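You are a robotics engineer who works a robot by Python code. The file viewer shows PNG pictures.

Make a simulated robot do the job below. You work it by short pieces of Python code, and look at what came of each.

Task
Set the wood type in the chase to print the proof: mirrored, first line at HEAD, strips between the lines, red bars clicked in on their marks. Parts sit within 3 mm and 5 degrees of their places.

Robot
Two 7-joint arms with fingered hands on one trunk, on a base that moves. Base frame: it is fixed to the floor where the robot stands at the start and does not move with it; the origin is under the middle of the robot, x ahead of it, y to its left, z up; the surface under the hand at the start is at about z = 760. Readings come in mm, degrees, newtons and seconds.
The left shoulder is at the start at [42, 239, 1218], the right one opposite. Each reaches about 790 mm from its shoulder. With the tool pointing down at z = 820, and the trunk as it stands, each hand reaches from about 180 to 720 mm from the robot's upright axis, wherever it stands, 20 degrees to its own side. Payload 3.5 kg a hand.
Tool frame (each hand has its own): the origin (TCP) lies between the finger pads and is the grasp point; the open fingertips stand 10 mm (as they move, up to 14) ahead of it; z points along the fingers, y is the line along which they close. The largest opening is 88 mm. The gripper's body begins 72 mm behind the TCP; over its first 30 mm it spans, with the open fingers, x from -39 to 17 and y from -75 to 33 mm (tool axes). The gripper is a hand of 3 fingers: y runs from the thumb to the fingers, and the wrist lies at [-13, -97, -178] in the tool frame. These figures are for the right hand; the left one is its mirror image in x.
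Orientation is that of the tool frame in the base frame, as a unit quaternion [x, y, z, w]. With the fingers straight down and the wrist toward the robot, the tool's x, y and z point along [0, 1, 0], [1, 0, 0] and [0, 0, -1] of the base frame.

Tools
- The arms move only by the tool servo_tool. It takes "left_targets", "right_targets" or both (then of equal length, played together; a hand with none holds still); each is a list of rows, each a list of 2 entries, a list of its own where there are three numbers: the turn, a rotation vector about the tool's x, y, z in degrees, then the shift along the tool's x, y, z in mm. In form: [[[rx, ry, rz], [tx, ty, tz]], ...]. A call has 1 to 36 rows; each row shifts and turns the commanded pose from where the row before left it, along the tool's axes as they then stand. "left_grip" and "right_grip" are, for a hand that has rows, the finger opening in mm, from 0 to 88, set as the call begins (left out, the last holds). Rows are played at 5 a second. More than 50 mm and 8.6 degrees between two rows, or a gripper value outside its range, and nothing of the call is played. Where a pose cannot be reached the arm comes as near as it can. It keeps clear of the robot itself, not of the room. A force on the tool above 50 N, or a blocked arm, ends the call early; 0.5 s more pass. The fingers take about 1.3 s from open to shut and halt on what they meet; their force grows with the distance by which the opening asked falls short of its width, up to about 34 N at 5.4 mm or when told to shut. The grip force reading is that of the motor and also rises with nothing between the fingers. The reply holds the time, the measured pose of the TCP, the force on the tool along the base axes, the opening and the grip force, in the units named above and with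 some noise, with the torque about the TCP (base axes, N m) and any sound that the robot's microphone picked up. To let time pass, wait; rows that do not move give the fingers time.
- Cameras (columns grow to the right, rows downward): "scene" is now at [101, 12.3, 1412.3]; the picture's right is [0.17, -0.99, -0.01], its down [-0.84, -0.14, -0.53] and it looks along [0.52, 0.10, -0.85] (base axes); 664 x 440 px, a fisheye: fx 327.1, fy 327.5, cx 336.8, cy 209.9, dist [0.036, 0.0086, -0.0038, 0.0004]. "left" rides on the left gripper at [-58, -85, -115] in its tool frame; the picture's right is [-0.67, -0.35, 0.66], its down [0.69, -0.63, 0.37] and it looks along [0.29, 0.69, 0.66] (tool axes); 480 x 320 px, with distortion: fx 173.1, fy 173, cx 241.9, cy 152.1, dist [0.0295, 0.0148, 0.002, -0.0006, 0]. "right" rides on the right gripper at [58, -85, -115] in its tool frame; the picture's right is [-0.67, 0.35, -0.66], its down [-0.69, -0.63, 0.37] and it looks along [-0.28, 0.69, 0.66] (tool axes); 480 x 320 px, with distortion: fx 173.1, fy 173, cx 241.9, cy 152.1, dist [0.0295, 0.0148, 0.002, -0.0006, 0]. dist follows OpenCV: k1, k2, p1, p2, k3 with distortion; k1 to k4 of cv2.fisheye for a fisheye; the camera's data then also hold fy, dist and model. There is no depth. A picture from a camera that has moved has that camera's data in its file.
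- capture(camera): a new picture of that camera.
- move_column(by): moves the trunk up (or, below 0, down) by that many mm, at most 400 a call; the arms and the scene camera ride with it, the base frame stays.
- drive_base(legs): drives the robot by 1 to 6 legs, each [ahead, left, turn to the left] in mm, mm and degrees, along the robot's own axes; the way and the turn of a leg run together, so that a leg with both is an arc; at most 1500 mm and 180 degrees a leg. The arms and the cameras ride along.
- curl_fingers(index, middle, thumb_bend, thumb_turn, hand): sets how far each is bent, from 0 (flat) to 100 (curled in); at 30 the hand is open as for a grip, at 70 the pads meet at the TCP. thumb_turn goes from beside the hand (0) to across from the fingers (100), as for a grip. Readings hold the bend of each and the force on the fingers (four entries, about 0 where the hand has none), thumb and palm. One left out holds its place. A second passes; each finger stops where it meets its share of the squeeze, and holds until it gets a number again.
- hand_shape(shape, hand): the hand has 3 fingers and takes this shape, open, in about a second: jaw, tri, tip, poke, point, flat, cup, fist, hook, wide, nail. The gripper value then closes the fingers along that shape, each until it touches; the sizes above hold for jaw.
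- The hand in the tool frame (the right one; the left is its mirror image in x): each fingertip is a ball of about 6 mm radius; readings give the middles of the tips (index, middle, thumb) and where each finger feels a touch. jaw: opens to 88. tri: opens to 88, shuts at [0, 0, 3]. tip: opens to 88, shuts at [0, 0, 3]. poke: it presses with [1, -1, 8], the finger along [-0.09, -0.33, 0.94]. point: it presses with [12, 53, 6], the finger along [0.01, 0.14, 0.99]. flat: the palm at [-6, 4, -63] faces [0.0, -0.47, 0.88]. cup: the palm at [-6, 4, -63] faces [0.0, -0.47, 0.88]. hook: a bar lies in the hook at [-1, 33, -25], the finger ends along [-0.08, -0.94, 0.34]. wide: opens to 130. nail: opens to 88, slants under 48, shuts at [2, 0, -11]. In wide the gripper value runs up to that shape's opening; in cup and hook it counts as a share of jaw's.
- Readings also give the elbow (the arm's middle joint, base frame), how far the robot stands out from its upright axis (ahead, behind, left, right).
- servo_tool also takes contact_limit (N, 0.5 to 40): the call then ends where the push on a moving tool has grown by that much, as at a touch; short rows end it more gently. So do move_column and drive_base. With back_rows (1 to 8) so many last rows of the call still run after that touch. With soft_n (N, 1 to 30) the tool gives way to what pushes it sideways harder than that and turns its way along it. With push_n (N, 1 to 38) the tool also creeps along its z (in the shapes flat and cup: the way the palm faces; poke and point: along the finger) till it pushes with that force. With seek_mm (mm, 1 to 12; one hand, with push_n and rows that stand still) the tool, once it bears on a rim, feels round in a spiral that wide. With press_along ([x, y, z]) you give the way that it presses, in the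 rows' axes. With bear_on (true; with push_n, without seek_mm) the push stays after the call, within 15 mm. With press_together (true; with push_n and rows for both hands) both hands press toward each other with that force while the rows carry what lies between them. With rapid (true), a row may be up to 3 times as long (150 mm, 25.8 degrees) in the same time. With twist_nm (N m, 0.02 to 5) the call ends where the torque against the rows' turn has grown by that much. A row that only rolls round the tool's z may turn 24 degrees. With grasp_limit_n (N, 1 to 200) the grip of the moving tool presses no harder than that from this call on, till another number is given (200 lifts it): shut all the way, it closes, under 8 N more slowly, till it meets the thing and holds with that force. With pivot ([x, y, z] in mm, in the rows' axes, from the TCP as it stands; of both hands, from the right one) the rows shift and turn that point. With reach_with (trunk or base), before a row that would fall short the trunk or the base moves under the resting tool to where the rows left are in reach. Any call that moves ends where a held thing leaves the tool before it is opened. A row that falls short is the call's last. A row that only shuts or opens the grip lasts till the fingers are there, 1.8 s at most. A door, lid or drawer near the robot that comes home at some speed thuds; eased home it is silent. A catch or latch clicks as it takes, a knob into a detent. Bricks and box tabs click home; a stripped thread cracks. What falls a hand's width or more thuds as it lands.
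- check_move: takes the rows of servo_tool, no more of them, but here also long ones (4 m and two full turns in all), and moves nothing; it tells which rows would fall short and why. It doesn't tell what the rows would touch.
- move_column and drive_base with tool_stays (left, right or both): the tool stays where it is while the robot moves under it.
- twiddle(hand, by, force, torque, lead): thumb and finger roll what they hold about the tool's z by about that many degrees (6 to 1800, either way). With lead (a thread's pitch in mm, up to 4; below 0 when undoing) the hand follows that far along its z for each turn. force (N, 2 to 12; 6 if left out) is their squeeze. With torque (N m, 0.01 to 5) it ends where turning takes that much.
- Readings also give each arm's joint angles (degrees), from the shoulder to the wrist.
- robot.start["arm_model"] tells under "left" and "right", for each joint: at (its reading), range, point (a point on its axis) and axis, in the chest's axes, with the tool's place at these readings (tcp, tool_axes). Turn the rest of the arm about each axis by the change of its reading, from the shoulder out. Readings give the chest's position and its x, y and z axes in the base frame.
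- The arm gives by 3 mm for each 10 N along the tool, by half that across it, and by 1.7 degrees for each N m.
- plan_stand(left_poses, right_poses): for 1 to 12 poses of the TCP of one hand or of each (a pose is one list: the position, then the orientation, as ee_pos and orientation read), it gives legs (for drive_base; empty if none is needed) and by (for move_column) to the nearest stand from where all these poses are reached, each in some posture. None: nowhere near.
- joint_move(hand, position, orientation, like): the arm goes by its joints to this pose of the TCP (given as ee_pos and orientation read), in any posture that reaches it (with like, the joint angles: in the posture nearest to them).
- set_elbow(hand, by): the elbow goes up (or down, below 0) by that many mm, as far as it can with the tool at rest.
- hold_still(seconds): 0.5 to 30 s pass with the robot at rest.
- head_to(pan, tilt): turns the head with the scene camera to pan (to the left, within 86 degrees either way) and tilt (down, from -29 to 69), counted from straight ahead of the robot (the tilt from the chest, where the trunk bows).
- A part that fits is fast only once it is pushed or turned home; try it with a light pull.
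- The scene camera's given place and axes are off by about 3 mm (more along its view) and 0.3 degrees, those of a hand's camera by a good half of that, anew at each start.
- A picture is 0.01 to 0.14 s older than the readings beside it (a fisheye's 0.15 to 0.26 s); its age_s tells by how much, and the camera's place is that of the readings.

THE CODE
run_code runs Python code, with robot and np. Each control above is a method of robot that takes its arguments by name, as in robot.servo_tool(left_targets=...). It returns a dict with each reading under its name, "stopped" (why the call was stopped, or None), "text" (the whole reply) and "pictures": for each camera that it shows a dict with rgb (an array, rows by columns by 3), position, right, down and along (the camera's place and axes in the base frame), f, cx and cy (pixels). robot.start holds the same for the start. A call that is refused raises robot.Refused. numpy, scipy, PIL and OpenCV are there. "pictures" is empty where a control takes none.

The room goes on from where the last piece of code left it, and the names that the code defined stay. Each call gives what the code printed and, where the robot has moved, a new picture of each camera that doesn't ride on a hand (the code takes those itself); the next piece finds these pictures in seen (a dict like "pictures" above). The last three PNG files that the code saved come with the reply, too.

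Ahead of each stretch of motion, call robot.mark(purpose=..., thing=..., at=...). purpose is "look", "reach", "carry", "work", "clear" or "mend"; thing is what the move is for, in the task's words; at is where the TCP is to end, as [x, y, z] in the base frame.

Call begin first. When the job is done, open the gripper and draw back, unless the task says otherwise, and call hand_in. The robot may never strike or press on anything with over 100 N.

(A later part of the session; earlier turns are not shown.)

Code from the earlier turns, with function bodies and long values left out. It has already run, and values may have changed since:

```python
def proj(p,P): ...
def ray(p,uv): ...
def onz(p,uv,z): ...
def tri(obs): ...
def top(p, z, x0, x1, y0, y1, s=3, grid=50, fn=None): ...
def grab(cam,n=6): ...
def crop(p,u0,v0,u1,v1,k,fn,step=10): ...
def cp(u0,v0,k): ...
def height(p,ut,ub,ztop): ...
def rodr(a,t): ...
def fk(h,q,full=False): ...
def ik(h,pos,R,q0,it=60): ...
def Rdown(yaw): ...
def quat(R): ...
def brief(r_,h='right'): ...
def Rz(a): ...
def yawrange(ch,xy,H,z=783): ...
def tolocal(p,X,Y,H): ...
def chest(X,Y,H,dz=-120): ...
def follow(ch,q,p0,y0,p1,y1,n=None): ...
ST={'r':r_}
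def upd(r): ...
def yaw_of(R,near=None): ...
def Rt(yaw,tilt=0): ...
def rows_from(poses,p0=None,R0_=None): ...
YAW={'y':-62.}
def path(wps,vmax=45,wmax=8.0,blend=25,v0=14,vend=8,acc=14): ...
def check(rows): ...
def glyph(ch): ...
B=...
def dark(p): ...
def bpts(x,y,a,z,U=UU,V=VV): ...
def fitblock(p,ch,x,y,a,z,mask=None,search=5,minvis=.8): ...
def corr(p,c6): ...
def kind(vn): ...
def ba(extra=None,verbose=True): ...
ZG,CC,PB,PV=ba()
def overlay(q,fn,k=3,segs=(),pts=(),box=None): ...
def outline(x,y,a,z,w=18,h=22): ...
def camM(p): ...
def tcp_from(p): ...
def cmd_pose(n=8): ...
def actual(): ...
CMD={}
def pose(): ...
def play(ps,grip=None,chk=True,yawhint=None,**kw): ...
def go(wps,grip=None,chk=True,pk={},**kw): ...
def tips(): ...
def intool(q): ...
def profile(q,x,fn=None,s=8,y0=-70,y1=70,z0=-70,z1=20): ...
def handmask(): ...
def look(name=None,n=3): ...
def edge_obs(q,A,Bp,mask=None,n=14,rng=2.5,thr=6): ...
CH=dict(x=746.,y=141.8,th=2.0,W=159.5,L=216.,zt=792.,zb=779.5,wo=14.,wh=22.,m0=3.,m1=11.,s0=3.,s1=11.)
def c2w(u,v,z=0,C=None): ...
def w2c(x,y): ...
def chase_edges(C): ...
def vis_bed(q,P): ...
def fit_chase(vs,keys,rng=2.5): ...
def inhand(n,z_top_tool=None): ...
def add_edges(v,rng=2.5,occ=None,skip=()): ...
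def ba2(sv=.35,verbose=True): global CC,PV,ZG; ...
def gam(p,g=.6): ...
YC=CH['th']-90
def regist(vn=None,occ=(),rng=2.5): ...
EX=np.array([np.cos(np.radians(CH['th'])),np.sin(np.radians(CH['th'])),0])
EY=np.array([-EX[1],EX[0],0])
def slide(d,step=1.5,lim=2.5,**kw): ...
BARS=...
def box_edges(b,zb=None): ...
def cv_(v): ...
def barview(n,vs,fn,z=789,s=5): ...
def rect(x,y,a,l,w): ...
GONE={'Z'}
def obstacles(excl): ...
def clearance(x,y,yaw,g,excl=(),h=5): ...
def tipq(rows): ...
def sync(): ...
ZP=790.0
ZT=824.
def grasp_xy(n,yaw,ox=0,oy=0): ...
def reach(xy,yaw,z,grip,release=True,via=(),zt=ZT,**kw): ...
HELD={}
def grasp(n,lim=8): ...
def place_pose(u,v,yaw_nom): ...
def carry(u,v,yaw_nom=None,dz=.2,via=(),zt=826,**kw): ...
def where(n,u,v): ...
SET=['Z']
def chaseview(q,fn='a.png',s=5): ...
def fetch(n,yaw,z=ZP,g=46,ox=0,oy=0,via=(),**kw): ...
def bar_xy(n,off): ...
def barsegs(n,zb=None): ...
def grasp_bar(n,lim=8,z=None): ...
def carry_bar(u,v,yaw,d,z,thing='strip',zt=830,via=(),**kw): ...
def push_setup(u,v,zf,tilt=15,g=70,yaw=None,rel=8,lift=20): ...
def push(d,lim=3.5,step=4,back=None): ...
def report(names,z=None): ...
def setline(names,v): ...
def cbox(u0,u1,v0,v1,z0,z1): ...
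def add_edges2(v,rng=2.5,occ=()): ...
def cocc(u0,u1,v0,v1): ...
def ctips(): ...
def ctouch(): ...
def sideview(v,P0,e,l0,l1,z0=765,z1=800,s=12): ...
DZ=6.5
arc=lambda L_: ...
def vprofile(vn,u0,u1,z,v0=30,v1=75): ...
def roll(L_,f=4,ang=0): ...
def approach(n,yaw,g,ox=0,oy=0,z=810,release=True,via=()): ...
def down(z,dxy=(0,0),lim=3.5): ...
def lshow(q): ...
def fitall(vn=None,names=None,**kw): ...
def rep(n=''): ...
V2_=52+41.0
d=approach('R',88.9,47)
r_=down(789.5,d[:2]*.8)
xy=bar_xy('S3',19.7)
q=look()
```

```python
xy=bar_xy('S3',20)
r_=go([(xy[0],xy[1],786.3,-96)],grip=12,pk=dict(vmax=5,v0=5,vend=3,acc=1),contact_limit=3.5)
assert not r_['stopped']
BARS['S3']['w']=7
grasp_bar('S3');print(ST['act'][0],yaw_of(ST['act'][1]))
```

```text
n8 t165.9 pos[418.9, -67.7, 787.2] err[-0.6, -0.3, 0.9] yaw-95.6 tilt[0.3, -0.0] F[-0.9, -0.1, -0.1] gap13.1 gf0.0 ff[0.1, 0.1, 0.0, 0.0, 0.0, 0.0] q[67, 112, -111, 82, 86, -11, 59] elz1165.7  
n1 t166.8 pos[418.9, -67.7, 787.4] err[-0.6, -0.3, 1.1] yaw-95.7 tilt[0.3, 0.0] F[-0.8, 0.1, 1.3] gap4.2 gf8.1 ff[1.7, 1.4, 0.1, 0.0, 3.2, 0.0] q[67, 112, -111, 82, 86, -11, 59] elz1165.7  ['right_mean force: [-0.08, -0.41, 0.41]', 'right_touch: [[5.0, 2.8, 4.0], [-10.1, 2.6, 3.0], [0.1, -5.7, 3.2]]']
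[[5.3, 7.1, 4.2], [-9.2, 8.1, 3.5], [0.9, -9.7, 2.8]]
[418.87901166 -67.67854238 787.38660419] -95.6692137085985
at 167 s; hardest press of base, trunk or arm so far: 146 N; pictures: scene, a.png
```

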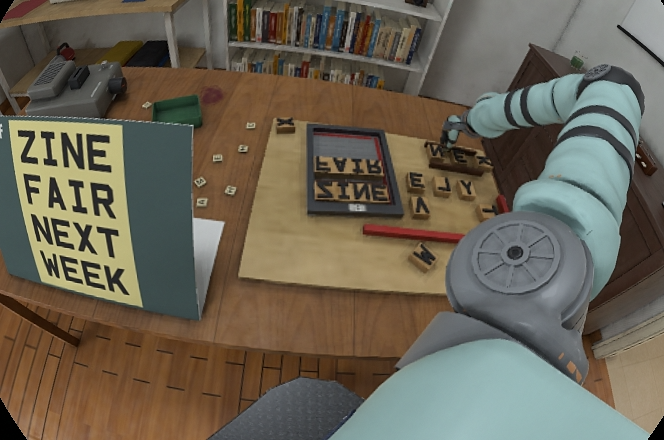

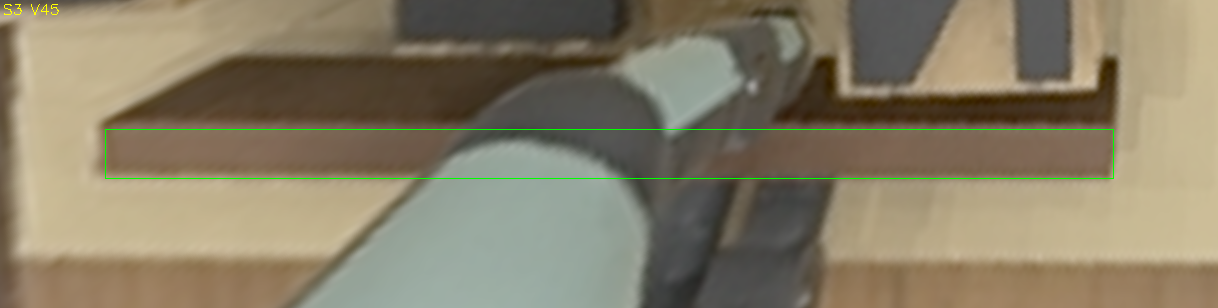

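```python
carry_bar(75.5,141,YC-4,(-19.7,0.6),786.3+7.1)
slide(EX*7,lim=2)
q=look();chaseview(q);print(ST['r']['right_fingertips'],w2c(*CMD['p'][:2]))
```

```text
n13 t169.7 pos[694.6, 0.6, 794.2] err[1.1, -0.3, 0.8] yaw-92.2 tilt[0.0, -0.2] F[0.0, -0.6, -0.2] gap4.8 gf7.6 ff[4.5, 3.3, 0.0, 0.1, 7.7, 0.1] q[82, 98, -101, 112, 60, -63, 122] elz1146.3  ['right_touch: [[5.1, 3.3, 2.9], [-8.8, 2.8, 3.4], [-0.2, -5.1, 1.6]]']
n5 t171.0 pos[695.7, -0.0, 793.3] err[0.0, -1.5, 0.3] yaw-92.3 tilt[0.1, -0.2] F[-0.3, 0.2, 0.2] gap4.9 gf8.0 ff[4.6, 3.2, 0.0, 0.0, 7.8, 0.0] q[82, 97, -101, 112, 61, -63, 122] elz1143.1 STOP:stopped in row 4 (right hand): the force on the tool changed by as muc ['right_touch: [[5.1, 2.5, 2.8], [-8.7, 2.7, 3.1], [-0.3, -5.2, 2.0]]']
[[5.4, 7.0, 3.6], [-8.5, 7.2, 2.0], [0.2, -8.4, 1.6]] [ 53.6509552  141.27537133]
at 171 s; hardest press of base, trunk or arm so far: 146 N; pictures: scene, a.png
```

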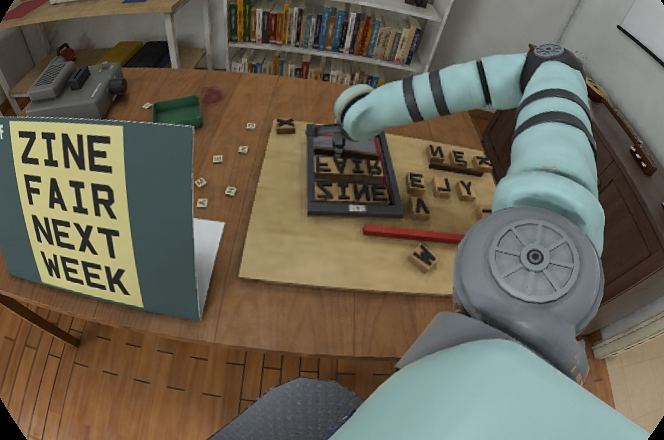

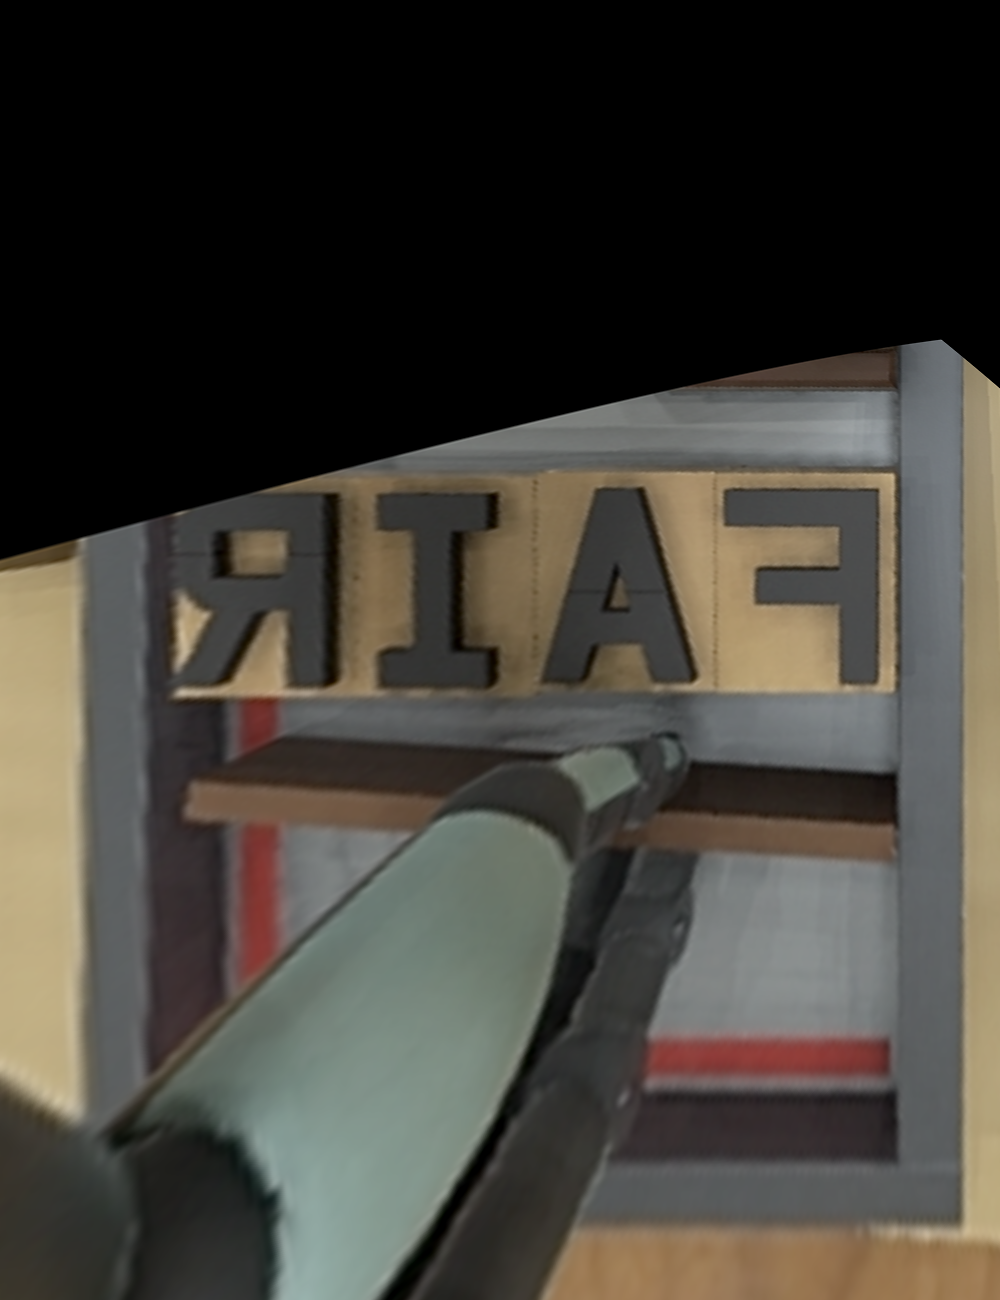

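```python
robot.mark(purpose='work',thing='strip and line 2',at=list(c2w(72,70,799)))
push_setup(72,153.5,788.5,rel=9)
r_=slide([0,0,-6],step=1.3,lim=2)
print(ctips())
r_=push(EY*50+[0,0,.6],step=3.5)
print(ctips(),ctouch())
setline(['F','A','I2','R'],73.5)
q=look();chaseview(q);report(SET);print(vprofile(ST['last'],34,42,798,85,115))
```

```text
n3 t172.0 pos[694.9, 2.3, 814.2] err[-0.8, 0.8, 1.2] yaw-92.3 tilt[0.1, -0.1] F[-0.8, -0.1, 1.2] gap7.5 gf0.1 ff[0.1, 0.2, 0.1, 0.0, 0.3, 0.0] q[84, 100, -100, 114, 64, -65, 119] elz1152.6  
[[692.4   6.3 814.8 -91.3   2.8]
 [688.3  12.6 817.2 -90.3   6.4]
 [683.7  19.5 819.8 -89.3  10.4]
 [680.   25.1 821.9 -88.4  13.6]
 [678.4  27.6 814.8 -88.   15. ]
 [678.4  27.6 805.9 -88.   15. ]
 [678.4  27.6 801.8 -88.   15. ]]
n7 t173.9 pos[679.0, 27.9, 803.1] err[0.6, 0.4, 1.3] yaw-88.1 tilt[15.2, -0.2] F[0.0, 0.5, 0.3] gap70.0 gf0.0 ff[0.1, 0.0, 0.0, 0.1, 0.0, 0.1] q[84, 102, -100, 109, 85, -58, 94] elz1154.8  
n5 t175.2 pos[679.2, 26.8, 801.3] err[0.9, -1.0, 1.4] yaw-88.3 tilt[15.2, -0.2] F[0.2, -0.2, 0.1] gap69.9 gf0.1 ff[0.1, 0.3, 0.0, 0.1, 0.0, 0.1] q[84, 102, -100, 109, 84, -58, 95] elz1154.9 STOP:stopped in row 4 (right hand): the force on the tool changed by as muc 
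[[65.4, 153.1, 787.0], [80.3, 153.2, 785.2], [69.2, 73.1, 807.3]]
n16 t179.2 pos[676.3, 74.7, 800.3] err[-0.1, -0.8, 0.1] yaw-88.2 tilt[15.1, -0.2] F[-0.5, -2.8, 0.2] gap71.5 gf0.0 ff[2.0, 1.8, 0.1, 0.0, 0.1, 0.1] q[82, 105, -100, 120, 78, -61, 105] elz1158.4 STOP:stopped in row 16 (right hand): the force on the tool changed by as mu ['right_touch: [[5.2, 37.9, 3.9], [-9.2, 38.1, 4.7], -]']
[[65.5, 106.6, 786.5], [78.6, 106.4, 786.3], [69.5, 25.4, 807.7]] [[65.1, 102.3, 786.6], [79.5, 102.2, 785.8], None]
 Z[20.  21.2]a0.1 I1[56.  21.2]a0.1 N1[92.1 21.3]a-1.7 E2[127.   21.1]a0.2 F[19.9 73. ]a0.1 A[55.7 73.1]a-0.5
[(np.float64(95.1), 66), (np.float64(101.7), 45)]
at 179 s; hardest press of base, trunk or arm so far: 146 N; pictures: scene, a.png
```

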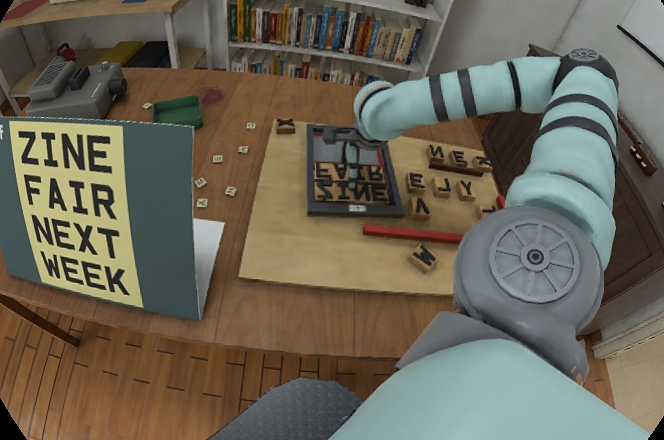

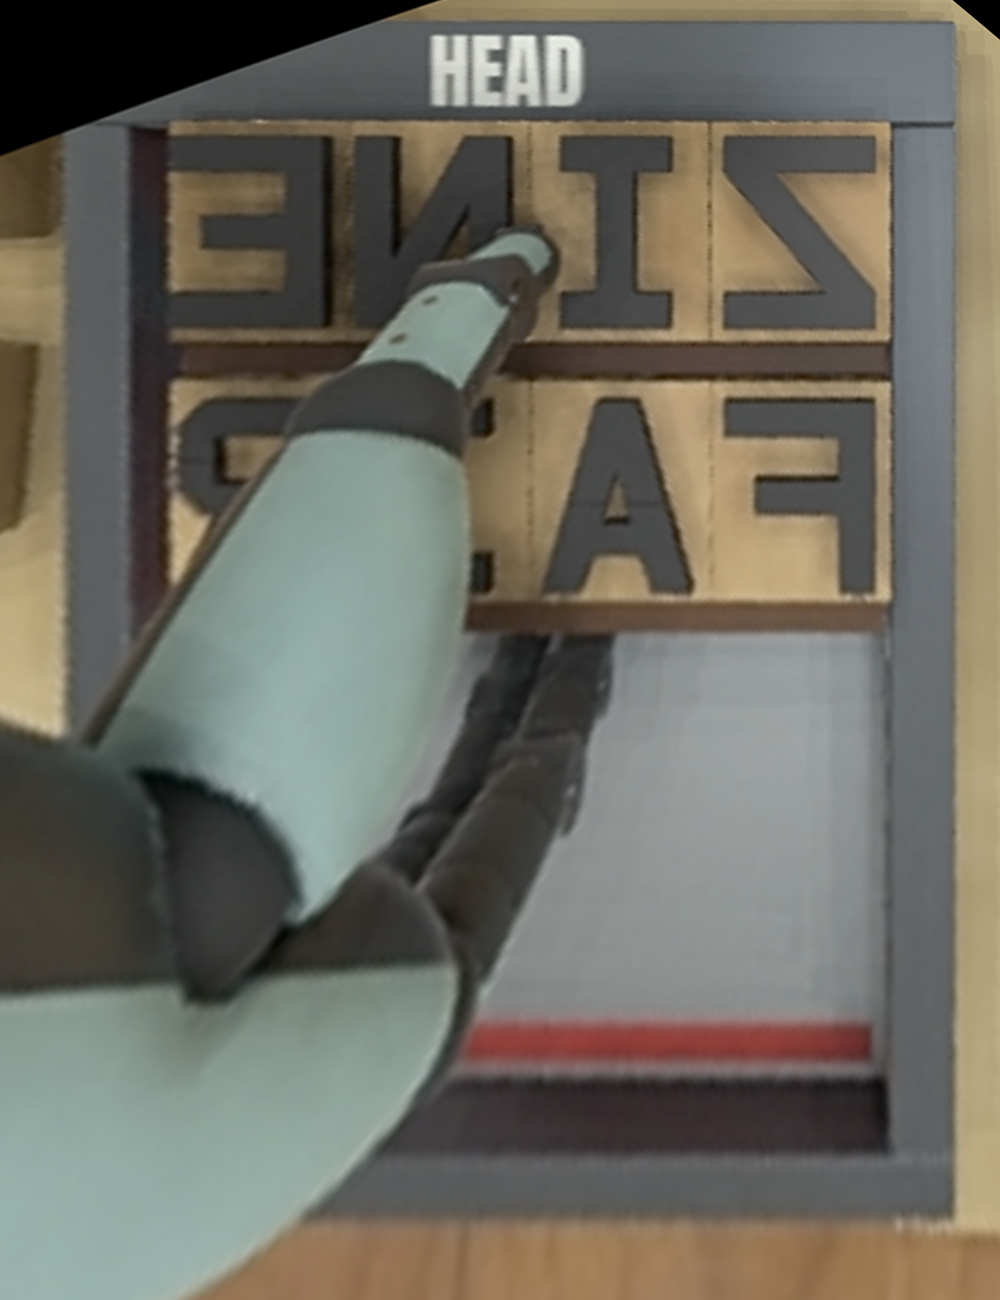

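```python
def leave_push(xy,yaw,z,grip=None,zt=826,back=3.5):
    P,R=pose();y0=yaw_of(R,YAW['y']);P1=P-EY*back
    ps,Q=path([(P1[0],P1[1],P1[2]+.5,y0,15),(P1[0],P1[1],zt,y0,8),(xy[0],xy[1],zt,yaw)]+([(xy[0],xy[1],z,yaw)] if z<zt else []),blend=10,v0=4,vend=6,acc=11)
    return ps
def goleave(xy,yaw,z,**kw): return play(leave_push(xy,yaw,z,**kw),None,True,yaw)
yaw=B['N2'][2]-90
print(clearance(*grasp_xy('N2',yaw,-2,0),yaw,38,['N2'],h=5))
xy=grasp_xy('N2',yaw,0,0)
print(check(rows_from(leave_push(xy,yaw,790))))
print(check(rows_from(leave_push(xy,yaw-180,790))))
```

```text
{'f': (25.1, 'S2'), 't': (9.5, 'E3')}
every row is in reach
every row is in reach
at 179 s; hardest press of base, trunk or arm so far: 146 N; pictures: scene
```

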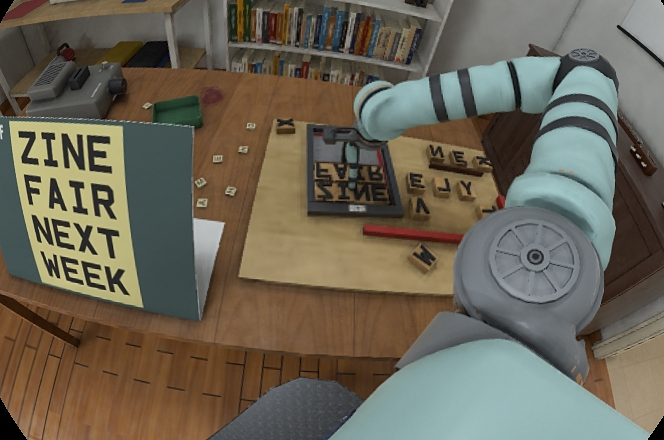

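```python
robot.mark(purpose='reach',thing='wood type N',at=[xy[0],xy[1],790])
goleave(xy,yaw,826)
q=look();f=fitall(minvis=.4,smin=.7);P,R=ST['act']
d=np.array([f['N2']['x'],f['N2']['y']])-P[:2];print(d)
P,R=pose()
r_=go([(P[0]+d[0]*.7,P[1]+d[1]*.7,812,yaw),(P[0]+d[0]*.7,P[1]+d[1]*.7,790,yaw)],grip=39,pk=dict(vmax=8,v0=5,vend=4,acc=2,blend=3))
grasp('N2')
```

```text
n16 t184.6 pos[452.4, -37.1, 827.3] err[0.5, -0.1, 1.3] yaw-2.5 tilt[0.2, 0.1] F[-0.2, 0.4, -0.2] gap70.9 gf0.0 ff[0.1, 0.0, 0.1, 0.0, 0.0, 0.0] q[11, 73, 30, 43, 135, -119, -51] elz1002.1  
V48 X(+3.6,-1.1,+0.9|0.91,4.2) E1(+1.0,+1.3,+0.6|0.86,1.2) N2(+1.4,+0.0,+0.8|0.86,1.1) E3(+1.3,+0.4,-0.5|0.89,0.7) V(+1.8,+1.7,-0.1|0.84,1.0) L(+1.7,+1.2,-0.1|0.91,0.8) Y(+1.3,+0.8,-0.3|0.93,0.5)
[0.91526897 0.16636922]
n6 t186.2 pos[453.0, -37.6, 790.5] err[0.5, -0.7, 0.5] yaw-2.8 tilt[0.3, 0.0] F[-1.1, 0.1, 1.1] gap37.9 gf0.1 ff[0.0, 0.0, 0.0, 0.0, 0.0, 0.1] q[14, 70, 28, 39, 130, -116, -57] elz984.7  
n1 t187.2 pos[453.0, -37.5, 790.7] err[0.4, -0.6, 0.7] yaw-2.8 tilt[0.3, 0.0] F[-0.2, -0.6, 0.7] gap31.2 gf8.2 ff[4.8, 2.5, 0.0, 0.0, 7.4, 0.0] q[14, 70, 28, 39, 130, -116, -57] elz984.7  ['right_mean force: [0.21, -0.01, -0.01]', 'right_touch: [[4.6, 17.8, 3.4], [-9.8, 18.2, 2.3], [0.0, -18.6, 1.0]]']
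held N2 [0.8 0.8] 89.7 0.77
at 187 s; hardest press of base, trunk or arm so far: 146 N; pictures: scene
```

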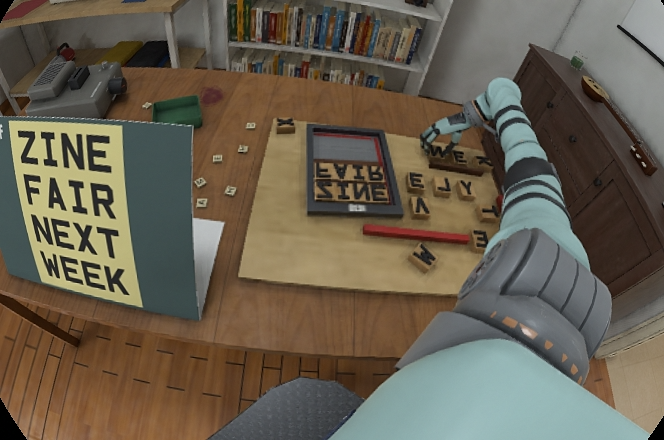

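```python
V3_=104+40.5
carry(36,V3_,yaw_nom=CH['th'],dz=.5)
q=where('N2',36,V3_);chaseview(q);print(ST['r']['right_elbow'])
```

```text
n12 t190.0 pos[712.6, -2.7, 796.7] err[0.0, -0.7, -0.3] yaw1.9 tilt[0.1, 0.2] F[-0.3, -0.7, 0.1] gap31.1 gf7.9 ff[5.3, 2.8, 0.0, 0.0, 8.4, 0.1] q[22, 59, 10, 80, 116, -97, -27] elz934.6  ['right_touch: [[5.4, 18.2, 3.5], [-10.3, 18.0, 2.8], [0.3, -17.8, 2.9]]']
N2: uv[ 36.9 145.5] a0.6 s0.73 | cmd uv [ 36.  144.5] Z[18.6 21.9]a0.6 I1[54.3 22.1]a0.1 F[19.1 74. ]a0.2 A[54.1 73.8]a0.0 I2[90.4 74.2]a-0.2
[472.3, 231.2, 934.6]
at 190 s; hardest press of base, trunk or arm so far: 146 N; pictures: scene, a.png
```

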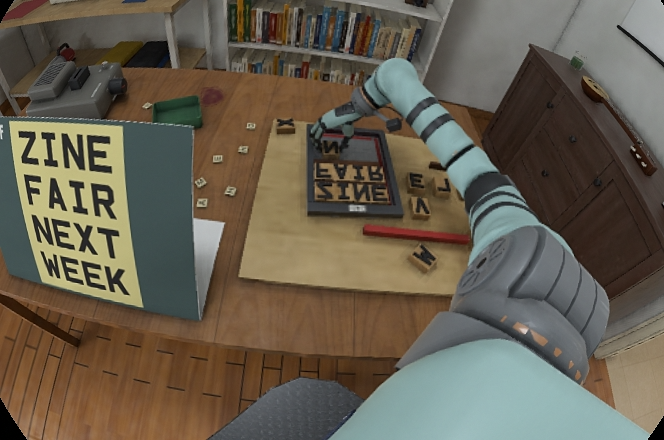

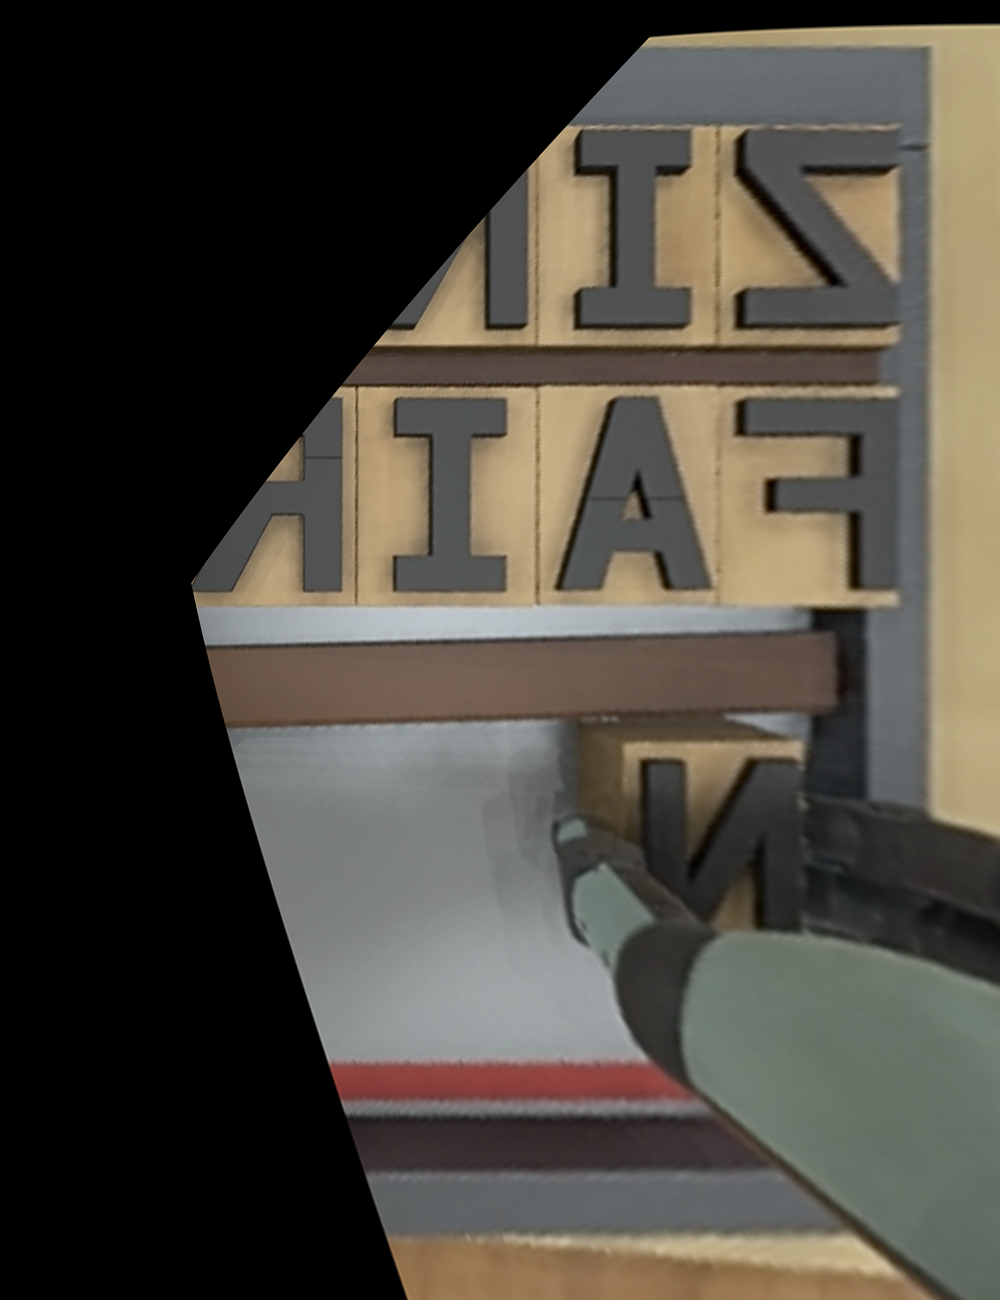

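```python
print(vprofile(ST['last'],70,80,787,95,130))
def push_setup(u,v,zf,tilt=15,g=70,yaw=None,rel=8,lift=20):
    yaw=YC if yaw is None else yaw
    P,R=pose()
    play([(P,R),(P+[0,0,lift*.45],R),(P+[0,0,lift],R)],grip=rel)
    Ft=np.array([-2,g/2+6,2.8]);R1=Rt(yaw,tilt);T1=c2w(u,v,zf)-R1@Ft
    big=abs(yaw_of(R,YAW['y'])-yaw)>30
    ps,Q=path([(T1[0],T1[1],T1[2]+lift+1,yaw,tilt),(T1[0],T1[1],T1[2],yaw,tilt)],vmax=36 if big else 30,wmax=8 if big else 5.3,v0=20,vend=5,acc=6,blend=5)
    return play(ps,g,True,yaw)
robot.mark(purpose='mend',thing='strip',at=list(c2w(75,92,801)))
push_setup(75,131,788.5,rel=39,lift=24)
r_=slide([0,0,-6],step=1.3,lim=2)
print(ctips(),ST['r']['right_elbow'])
q=look();chaseview(q);
```

```text
[(np.float64(97.1), 60), (np.float64(103.7), 149), (np.float64(122.0), 84)]
n3 t191.6 pos[712.4, -2.3, 820.6] err[-0.1, -0.3, -0.4] yaw1.8 tilt[0.2, 0.1] F[0.0, 0.5, -1.2] gap38.2 gf0.2 ff[0.1, 0.1, 0.0, 0.0, 0.0, 0.0] q[22, 62, 11, 82, 119, -98, -24] elz947.1  
n16 t195.2 pos[674.9, 49.7, 801.1] err[0.3, -0.2, -0.7] yaw-88.0 tilt[14.9, 0.1] F[-0.3, -0.5, -0.8] gap71.3 gf0.1 ff[0.0, 0.1, 0.0, 0.1, 0.0, 0.0] q[7, 74, 2, 112, 84, -99, 95] elz992.9  
n5 t196.6 pos[675.1, 49.2, 799.1] err[0.3, -1.2, -0.8] yaw-88.1 tilt[14.9, 0.1] F[-0.5, -0.2, -0.2] gap71.3 gf0.0 ff[0.0, 0.5, 0.1, 0.1, 0.0, 0.0] q[7, 74, 2, 112, 84, -99, 94] elz994.6 STOP:stopped in row 4 (right hand): the force on the tool changed by as muc ['right_touch: [-, [-6.8, 42.2, 9.7], -]']
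[[67.7, 130.8, 786.6], [81.4, 130.8, 785.9], [72.9, 49.7, 807.5]] [411.8, 247.1, 994.6]
at 197 s; hardest press of base, trunk or arm so far: 146 N; pictures: scene, a.png
```

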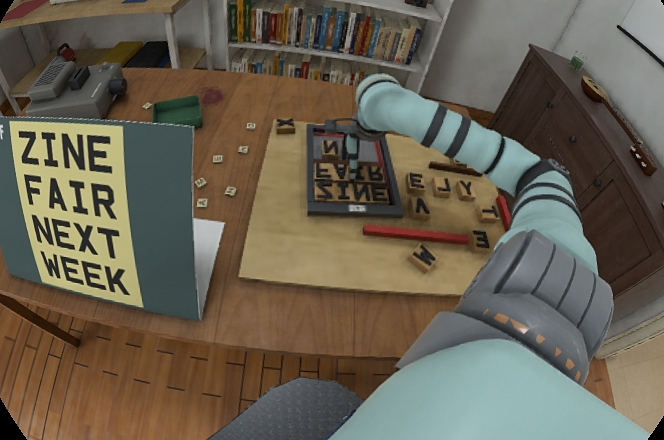

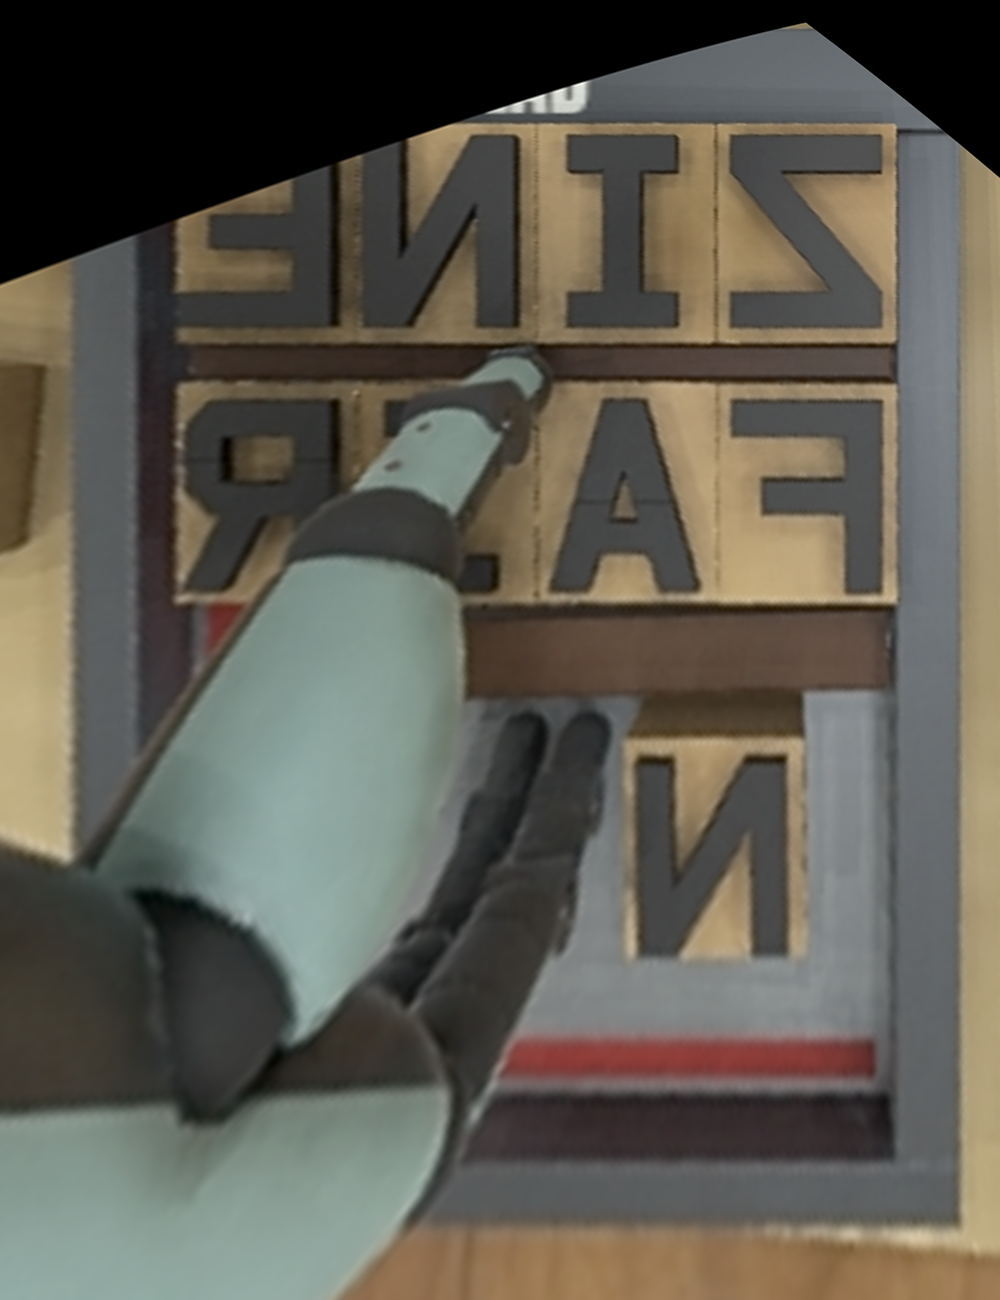

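```python
r_=push(EY*19+[0,0,.1],lim=4.5,step=3)
print(ctips(),ctouch())
assert r_['stopped']
def roll(L_,f=4,ang=0,v0=85):
    P,R=pose();d=EY*np.cos(np.radians(ang))+np.array([0,0,-np.sin(np.radians(ang))])
    r=play([(P+EY*a_+[0,0,b_],R) for a_,b_ in L_],push_n=f,press_along=(R.T@d).tolist())
    print(ctips(),ctouch(),CMD['p'].round(1))
    q=look();crop(gam(q),170,80,290,190,9,'r.png');print(vprofile(ST['last'],30,38,798,v0,v0+35))
roll([(0,1.5),(.1,3),(.3,4.5),(.6,5.8),(1,7.2),(1.5,8.6),(2.1,9.8),(2.8,10.9),(3.5,11.7)],ang=5)
```

```text
n7 t198.7 pos[675.3, 64.6, 800.3] err[0.4, -1.5, 0.4] yaw-88.2 tilt[14.9, 0.1] F[0.3, -4.6, 1.0] gap72.5 gf0.2 ff[2.3, 2.5, 0.0, 0.0, 0.0, 0.0] q[4, 75, 3, 116, 84, -100, 98] elz998.2 STOP:stopped in row 7 (right hand): the force on the tool changed by as muc ['right_touch: [[5.0, 37.8, 4.7], [-10.3, 37.4, 5.0], -]']
[[68.2, 115.7, 785.9], [82.4, 116.5, 786.1], [72.4, 34.1, 807.5]] [[67.2, 111.3, 785.6], [82.5, 110.9, 785.4], None]
n9 t200.8 pos[675.1, 66.1, 812.2] err[0.6, -1.1, 0.4] yaw-88.1 tilt[14.8, 0.1] F[0.1, -1.6, 2.1] gap70.1 gf0.1 ff[1.7, 1.1, 0.1, 0.0, 0.0, 0.1] q[4, 76, 4, 116, 86, -100, 98] elz1007.5  ['right_touch: [[5.4, 35.8, 8.1], [-10.8, 38.5, 8.5], -]']
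[[67.2, 111.3, 797.5], [82.0, 112.2, 798.3], [72.7, 32.8, 819.4]] [[67.1, 107.3, 794.8], [83.3, 109.8, 793.7], None] [674.5  67.3 811.8]
[(np.float64(95.6), 97), (np.float64(108.7), 23), (np.float64(112.0), 30)]
at 201 s; hardest press of base, trunk or arm so far: 146 N; pictures: scene, r.png
```

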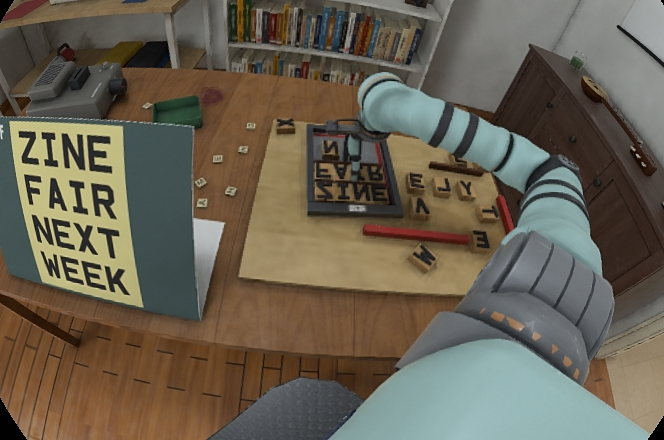

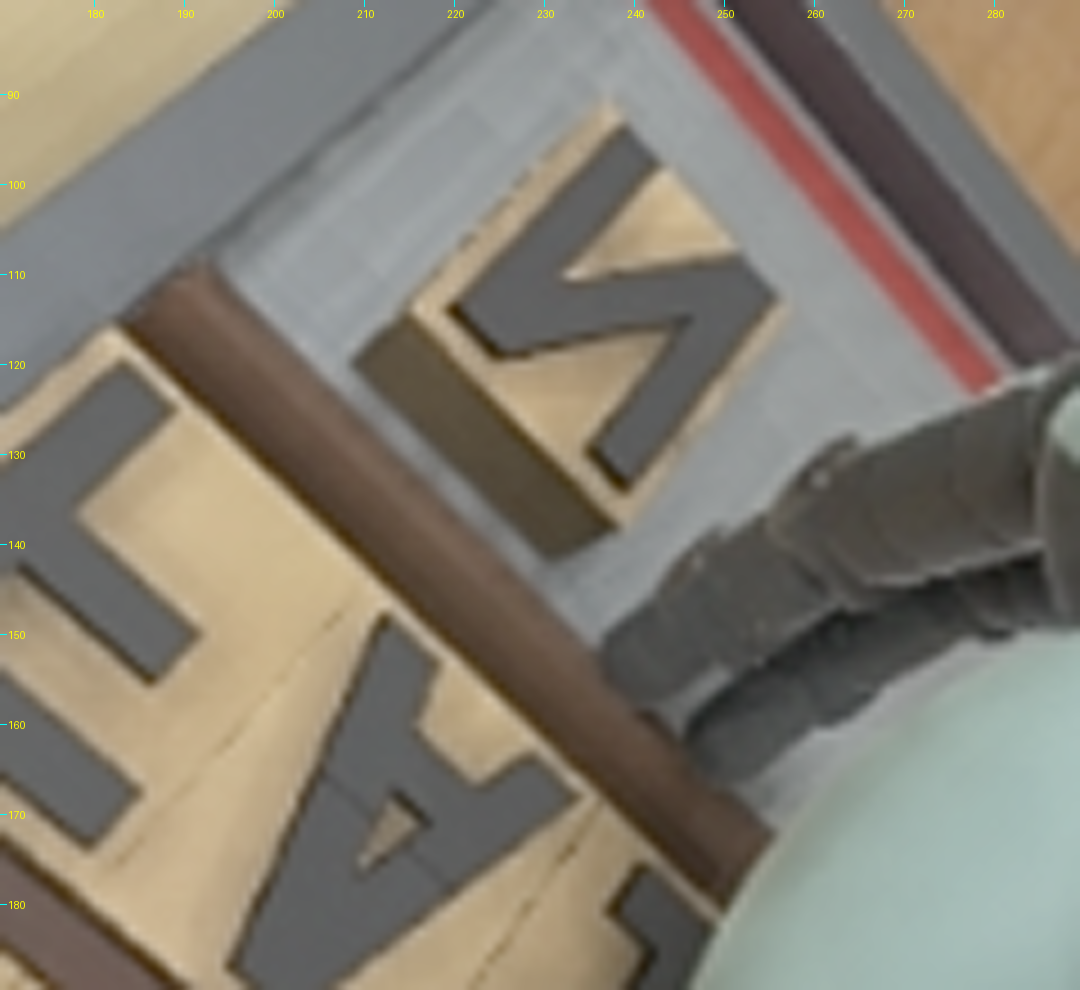

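```python
import inspect
print(pose())
print(SET); print(HELD); print(GONE)
print(B); print(BARS)
```

```text
(array([674.47715271,  67.27961281, 811.82931791]), array([[ 0.99941386,  0.03334294, -0.00775741],
       [ 0.03421544, -0.96555365,  0.25794467],
       [ 0.00111044, -0.2580589 , -0.96612855]]))
['Z', 'I1', 'N1', 'E2', 'F', 'A', 'I2', 'R', 'N2']
{'n': 'N2', 'd': array([0.82023739, 0.83847658]), 'da': np.float64(89.7015994741306), 'z': np.float64(790.0)}
{'S3', 'Z', 'S1', 'F', 'N2', 'N1', 'E2', 'I2', 'I1', 'A', 'R'}
{'Z': [np.float64(727.7639093163234), np.float64(121.74397416091617), np.float64(91.96238068735268)], 'X': [816.2, -80.7, np.float64(10.7)], 'A': [np.float64(692.9658193802888), np.float64(69.20530601761821), np.float64(91.94902902384469)], 'W': [544.4, 250.9, np.float64(-45.1)], 'R': [np.float64(621.0074729253721), np.float64(66.7565562398416), np.float64(91.94902902384469)], 'F': [np.float64(728.9449926077473), np.float64(70.42968090650653), np.float64(91.94902902384469)], 'P': [349.6, 281.9, np.float64(-95.8)], 'E4': [408.4, 209.9, np.float64(-92.8)], 'N1': [np.float64(655.8061354485437), np.float64(119.2784559611288), np.float64(91.96238068735268)], 'T': [362.1, 135.7, np.float64(181.1)], 'I1': [np.float64(691.7850223824336), np.float64(120.51121506102248), np.float64(91.96238068735268)], 'I2': [np.float64(656.9866461528304), np.float64(67.98093112872989), np.float64(91.94902902384469)], 'E1': [525.9, 67.0, np.float64(85.9)], 'E2': [np.float64(619.8272485146539), np.float64(118.04569686123511), np.float64(91.96238068735268)], 'N2': [np.float64(712.4702004178068), np.float64(-2.2129419066387896), np.float64(92.55677013273448)], 'E3': [390.2, -28.1, np.float64(88.4)], 'K': [320.0, -22.9, 0.5], 'V': [529.6, 135.2, np.float64(89.1)], 'L': [463.3, 70.5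, np.float64(-93.1)], 'Y': [400.9, 74.5, np.float64(-92.5)]}
{'S1': {'x': 565, 'y': 305.2, 'a': -3, 'l': 144, 'w': 8, 'h': 16.3}, 'S2': {'x': 402.7, 'y': 3.9, 'a': -3, 'l': 144, 'w': 8, 'h': 16.3}, 'S3': {'x': 399.5, 'y': -66.3, 'a': -3, 'l': 144, 'w': 7, 'h': 16.3}, 'LB': {'x': 546.8, 'y': 201, 'a': -3, 'l': 215, 'w': 14, 'h': 17}, 'SB': {'x': 314.7, 'y': 157.5, 'a': 87, 'l': 144, 'w': 14, 'h': 17}}
at 201 s; hardest press of base, trunk or arm so far: 146 N; pictures: none, as the robot has not moved
```

```python
robot.mark(purpose='mend',thing='strip',at=[674.3,73.9,814.4])
roll([(1,.9),(2.3,1.7),(3.8,2.3),(5.3,2.6),(6.6,2.6)],f=4,ang=35)
```

```text
n5 t202.2 pos[675.9, 72.5, 815.6] err[1.7, -1.1, 1.1] yaw-88.2 tilt[14.9, -0.0] F[1.0, -1.0, 1.9] gap71.3 gf0.1 ff[0.5, 1.6, 0.1, 0.0, 0.1, 0.0] q[3, 77, 5, 118, 87, -100, 100] elz1010.4  ['right_touch: [[5.1, 41.0, 8.8], [-10.3, 40.6, 9.5], -]']
[[67.8, 106.5, 800.4], [80.9, 106.9, 800.8], [72.7, 26.5, 822.1]] [[67.5, 105.8, 795.4], [82.9, 105.2, 794.8], None] [674.2  73.6 814.5]
[(np.float64(96.7), 100), (np.float64(99.9), 33), (np.float64(105.2), 28), (np.float64(112.4), 40)]
at 202 s; hardest press of base, trunk or arm so far: 146 N; pictures: scene, r.png
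```

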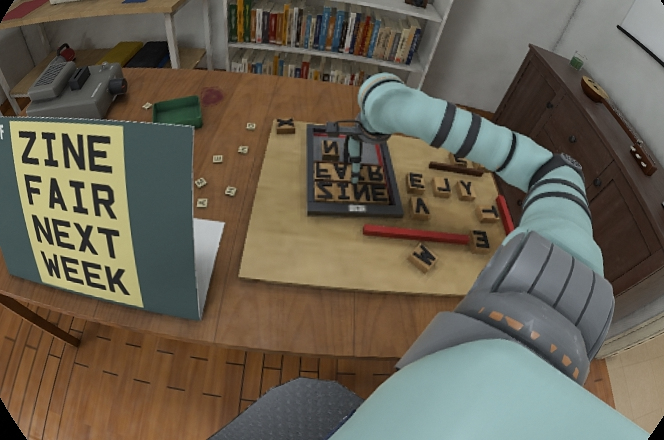

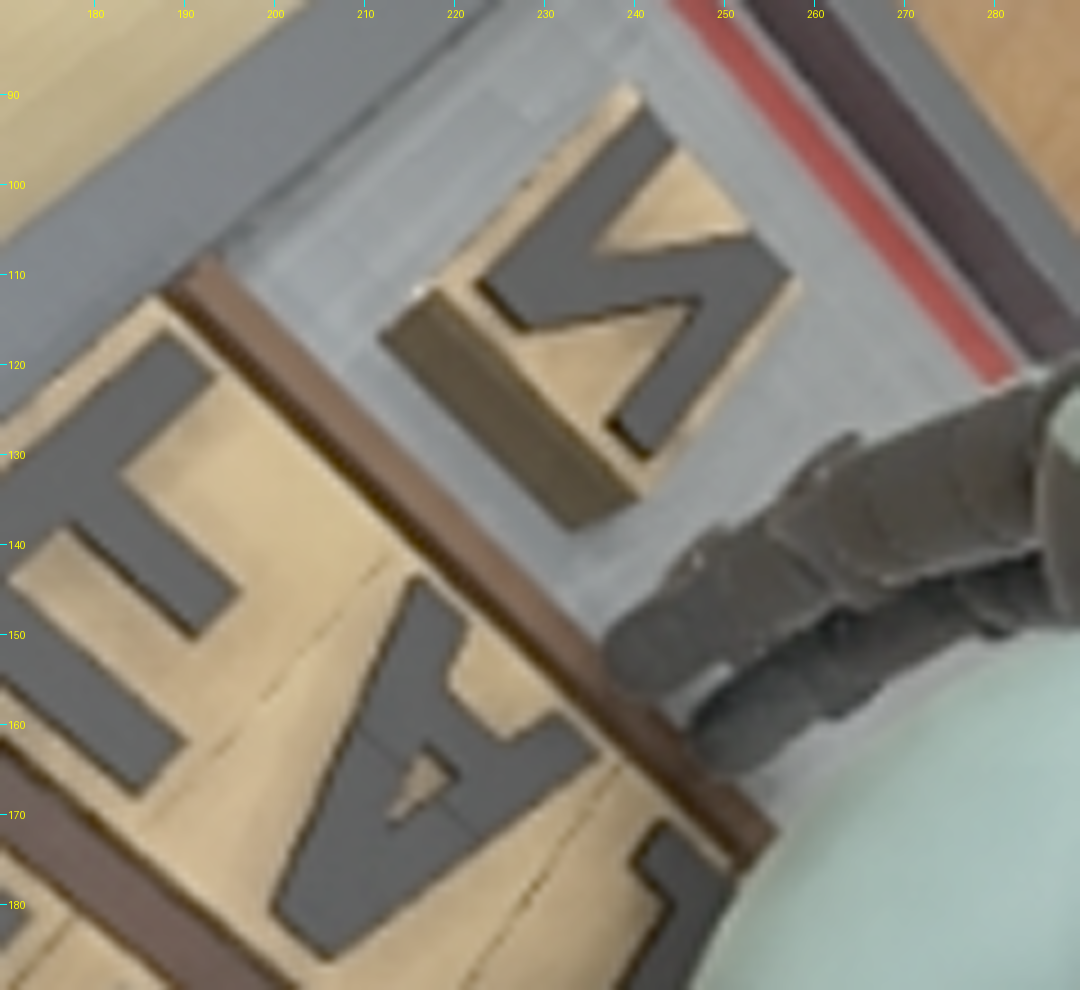

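```python
robot.mark(purpose='mend',thing='strip',at=[674.1,77.8,813.7])
roll([(1.2,-.1),(2.4,-.3),(3.5,-.6),(4.2,-.8)],f=4,ang=40)
```

```text
n4 t203.6 pos[674.8, 77.4, 815.4] err[0.7, -0.6, 1.8] yaw-88.1 tilt[14.7, 0.0] F[1.0, -1.3, 2.0] gap71.8 gf0.0 ff[1.4, 1.8, 0.1, 0.0, 0.0, 0.0] q[2, 77, 5, 119, 86, -100, 100] elz1012.5  ['right_touch: [[4.7, 41.1, 8.1], [-9.8, 40.9, 8.0], -]']
[[67.2, 104.1, 800.1], [80.9, 104.4, 799.0], [72.7, 22.1, 821.1]] [[67.8, 101.7, 795.1], [82.3, 101.5, 795.2], None] [674.1  78.  813.5]
[(np.float64(95.7), 70), (np.float64(101.3), 28), (np.float64(110.9), 36)]
at 204 s; hardest press of base, trunk or arm so far: 146 N; pictures: scene, r.png
```

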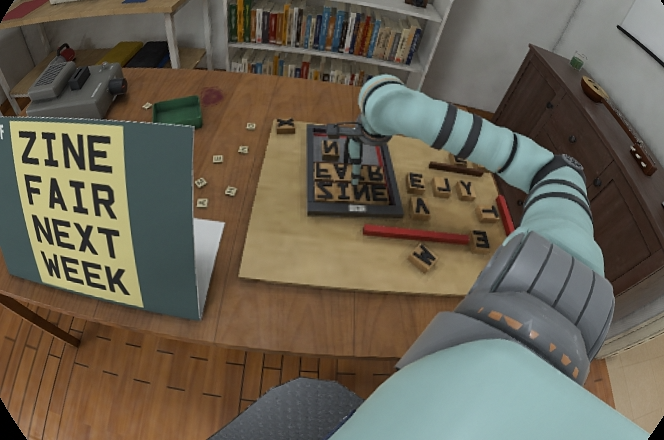

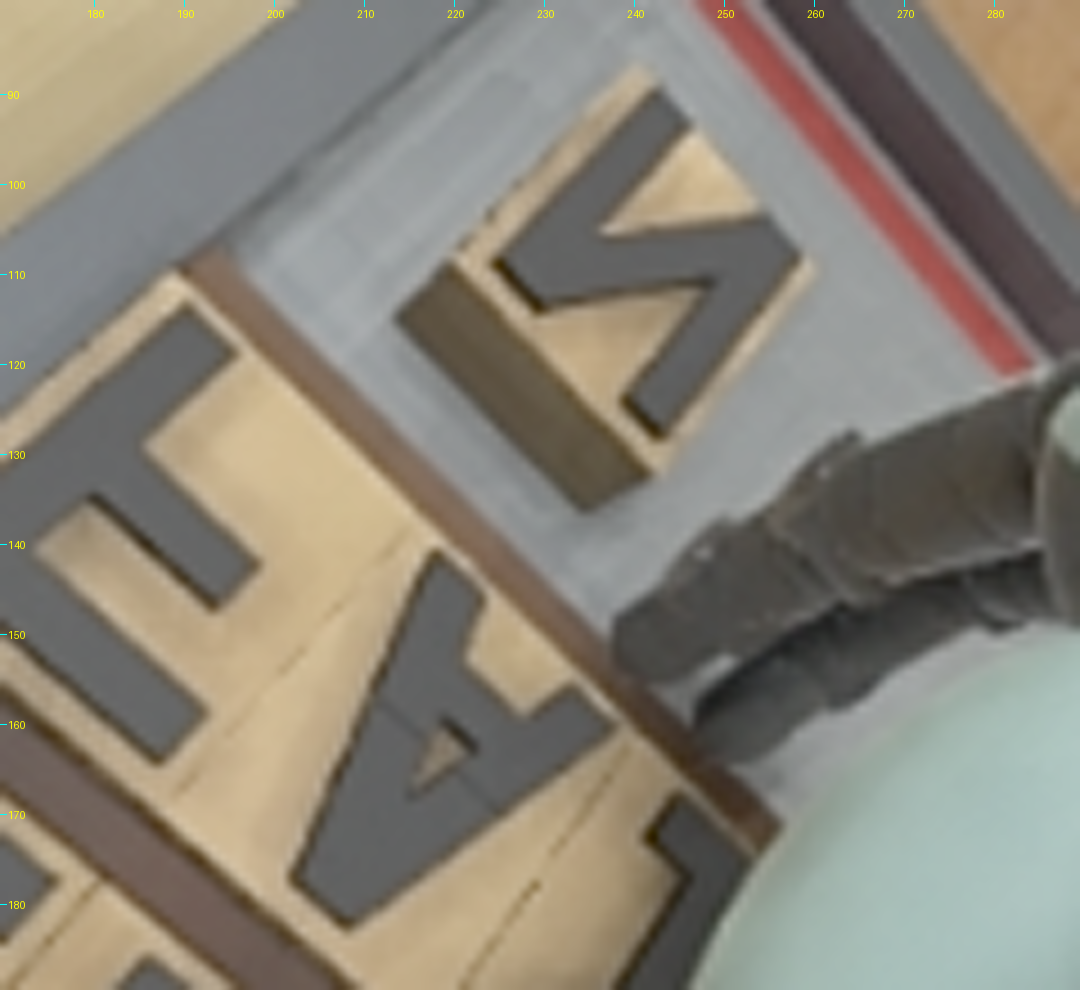

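```python
P,R=pose()
robot.mark(purpose='clear',thing='strip',at=(P+[0,0,16]).tolist())
play([(P+[0,0,3],R),(P+[0,0,9],R),(P+[0,0,16],R)])
q=look();chaseview(q);print(vprofile(ST['last'],30,38,798,85,120),vprofile(ST['last'],8,16,798,85,120))
report(['Z','I1','N1','F','A','I2','N2'])
print(clearance(525.9,67,-94,46,excl=['E1']), clearance(525.9,67,86,46,excl=['E1']))
print(V3_,ZT,ZP,ZG,DZ)
```

```text
n3 t204.7 pos[675.1, 78.0, 830.2] err[1.0, 0.1, 0.7] yaw-88.1 tilt[15.0, 0.1] F[0.2, -0.5, -0.2] gap71.4 gf0.0 ff[0.0, 0.0, 0.0, 0.1, 0.0, 0.0] q[2, 80, 7, 120, 90, -101, 101] elz1022.8  
[(np.float64(95.9), 60), (np.float64(101.8), 30), (np.float64(112.2), 38)] [(np.float64(95.9), 48), (np.float64(101.6), 39)]
 Z[18.6 21.3]a0.2 I1[55.  21.2]a0.1 N1[91.1 21.3]a-0.1 F[18.5 73.5]a-0.2 A[54.5 73.6]a-0.2 I2[91.  73.5]a0.3 N2[ 37.2 144.8]a0.5
{'f': (29.8, 'L'), 't': (8.2, 'V')} {'f': (5.1, 'V'), 't': (37.6, 'L')}
144.5 824.0 790.0 792.5856293034024 6.5
at 205 s; hardest press of base, trunk or arm so far: 146 N; pictures: scene, a.png
```

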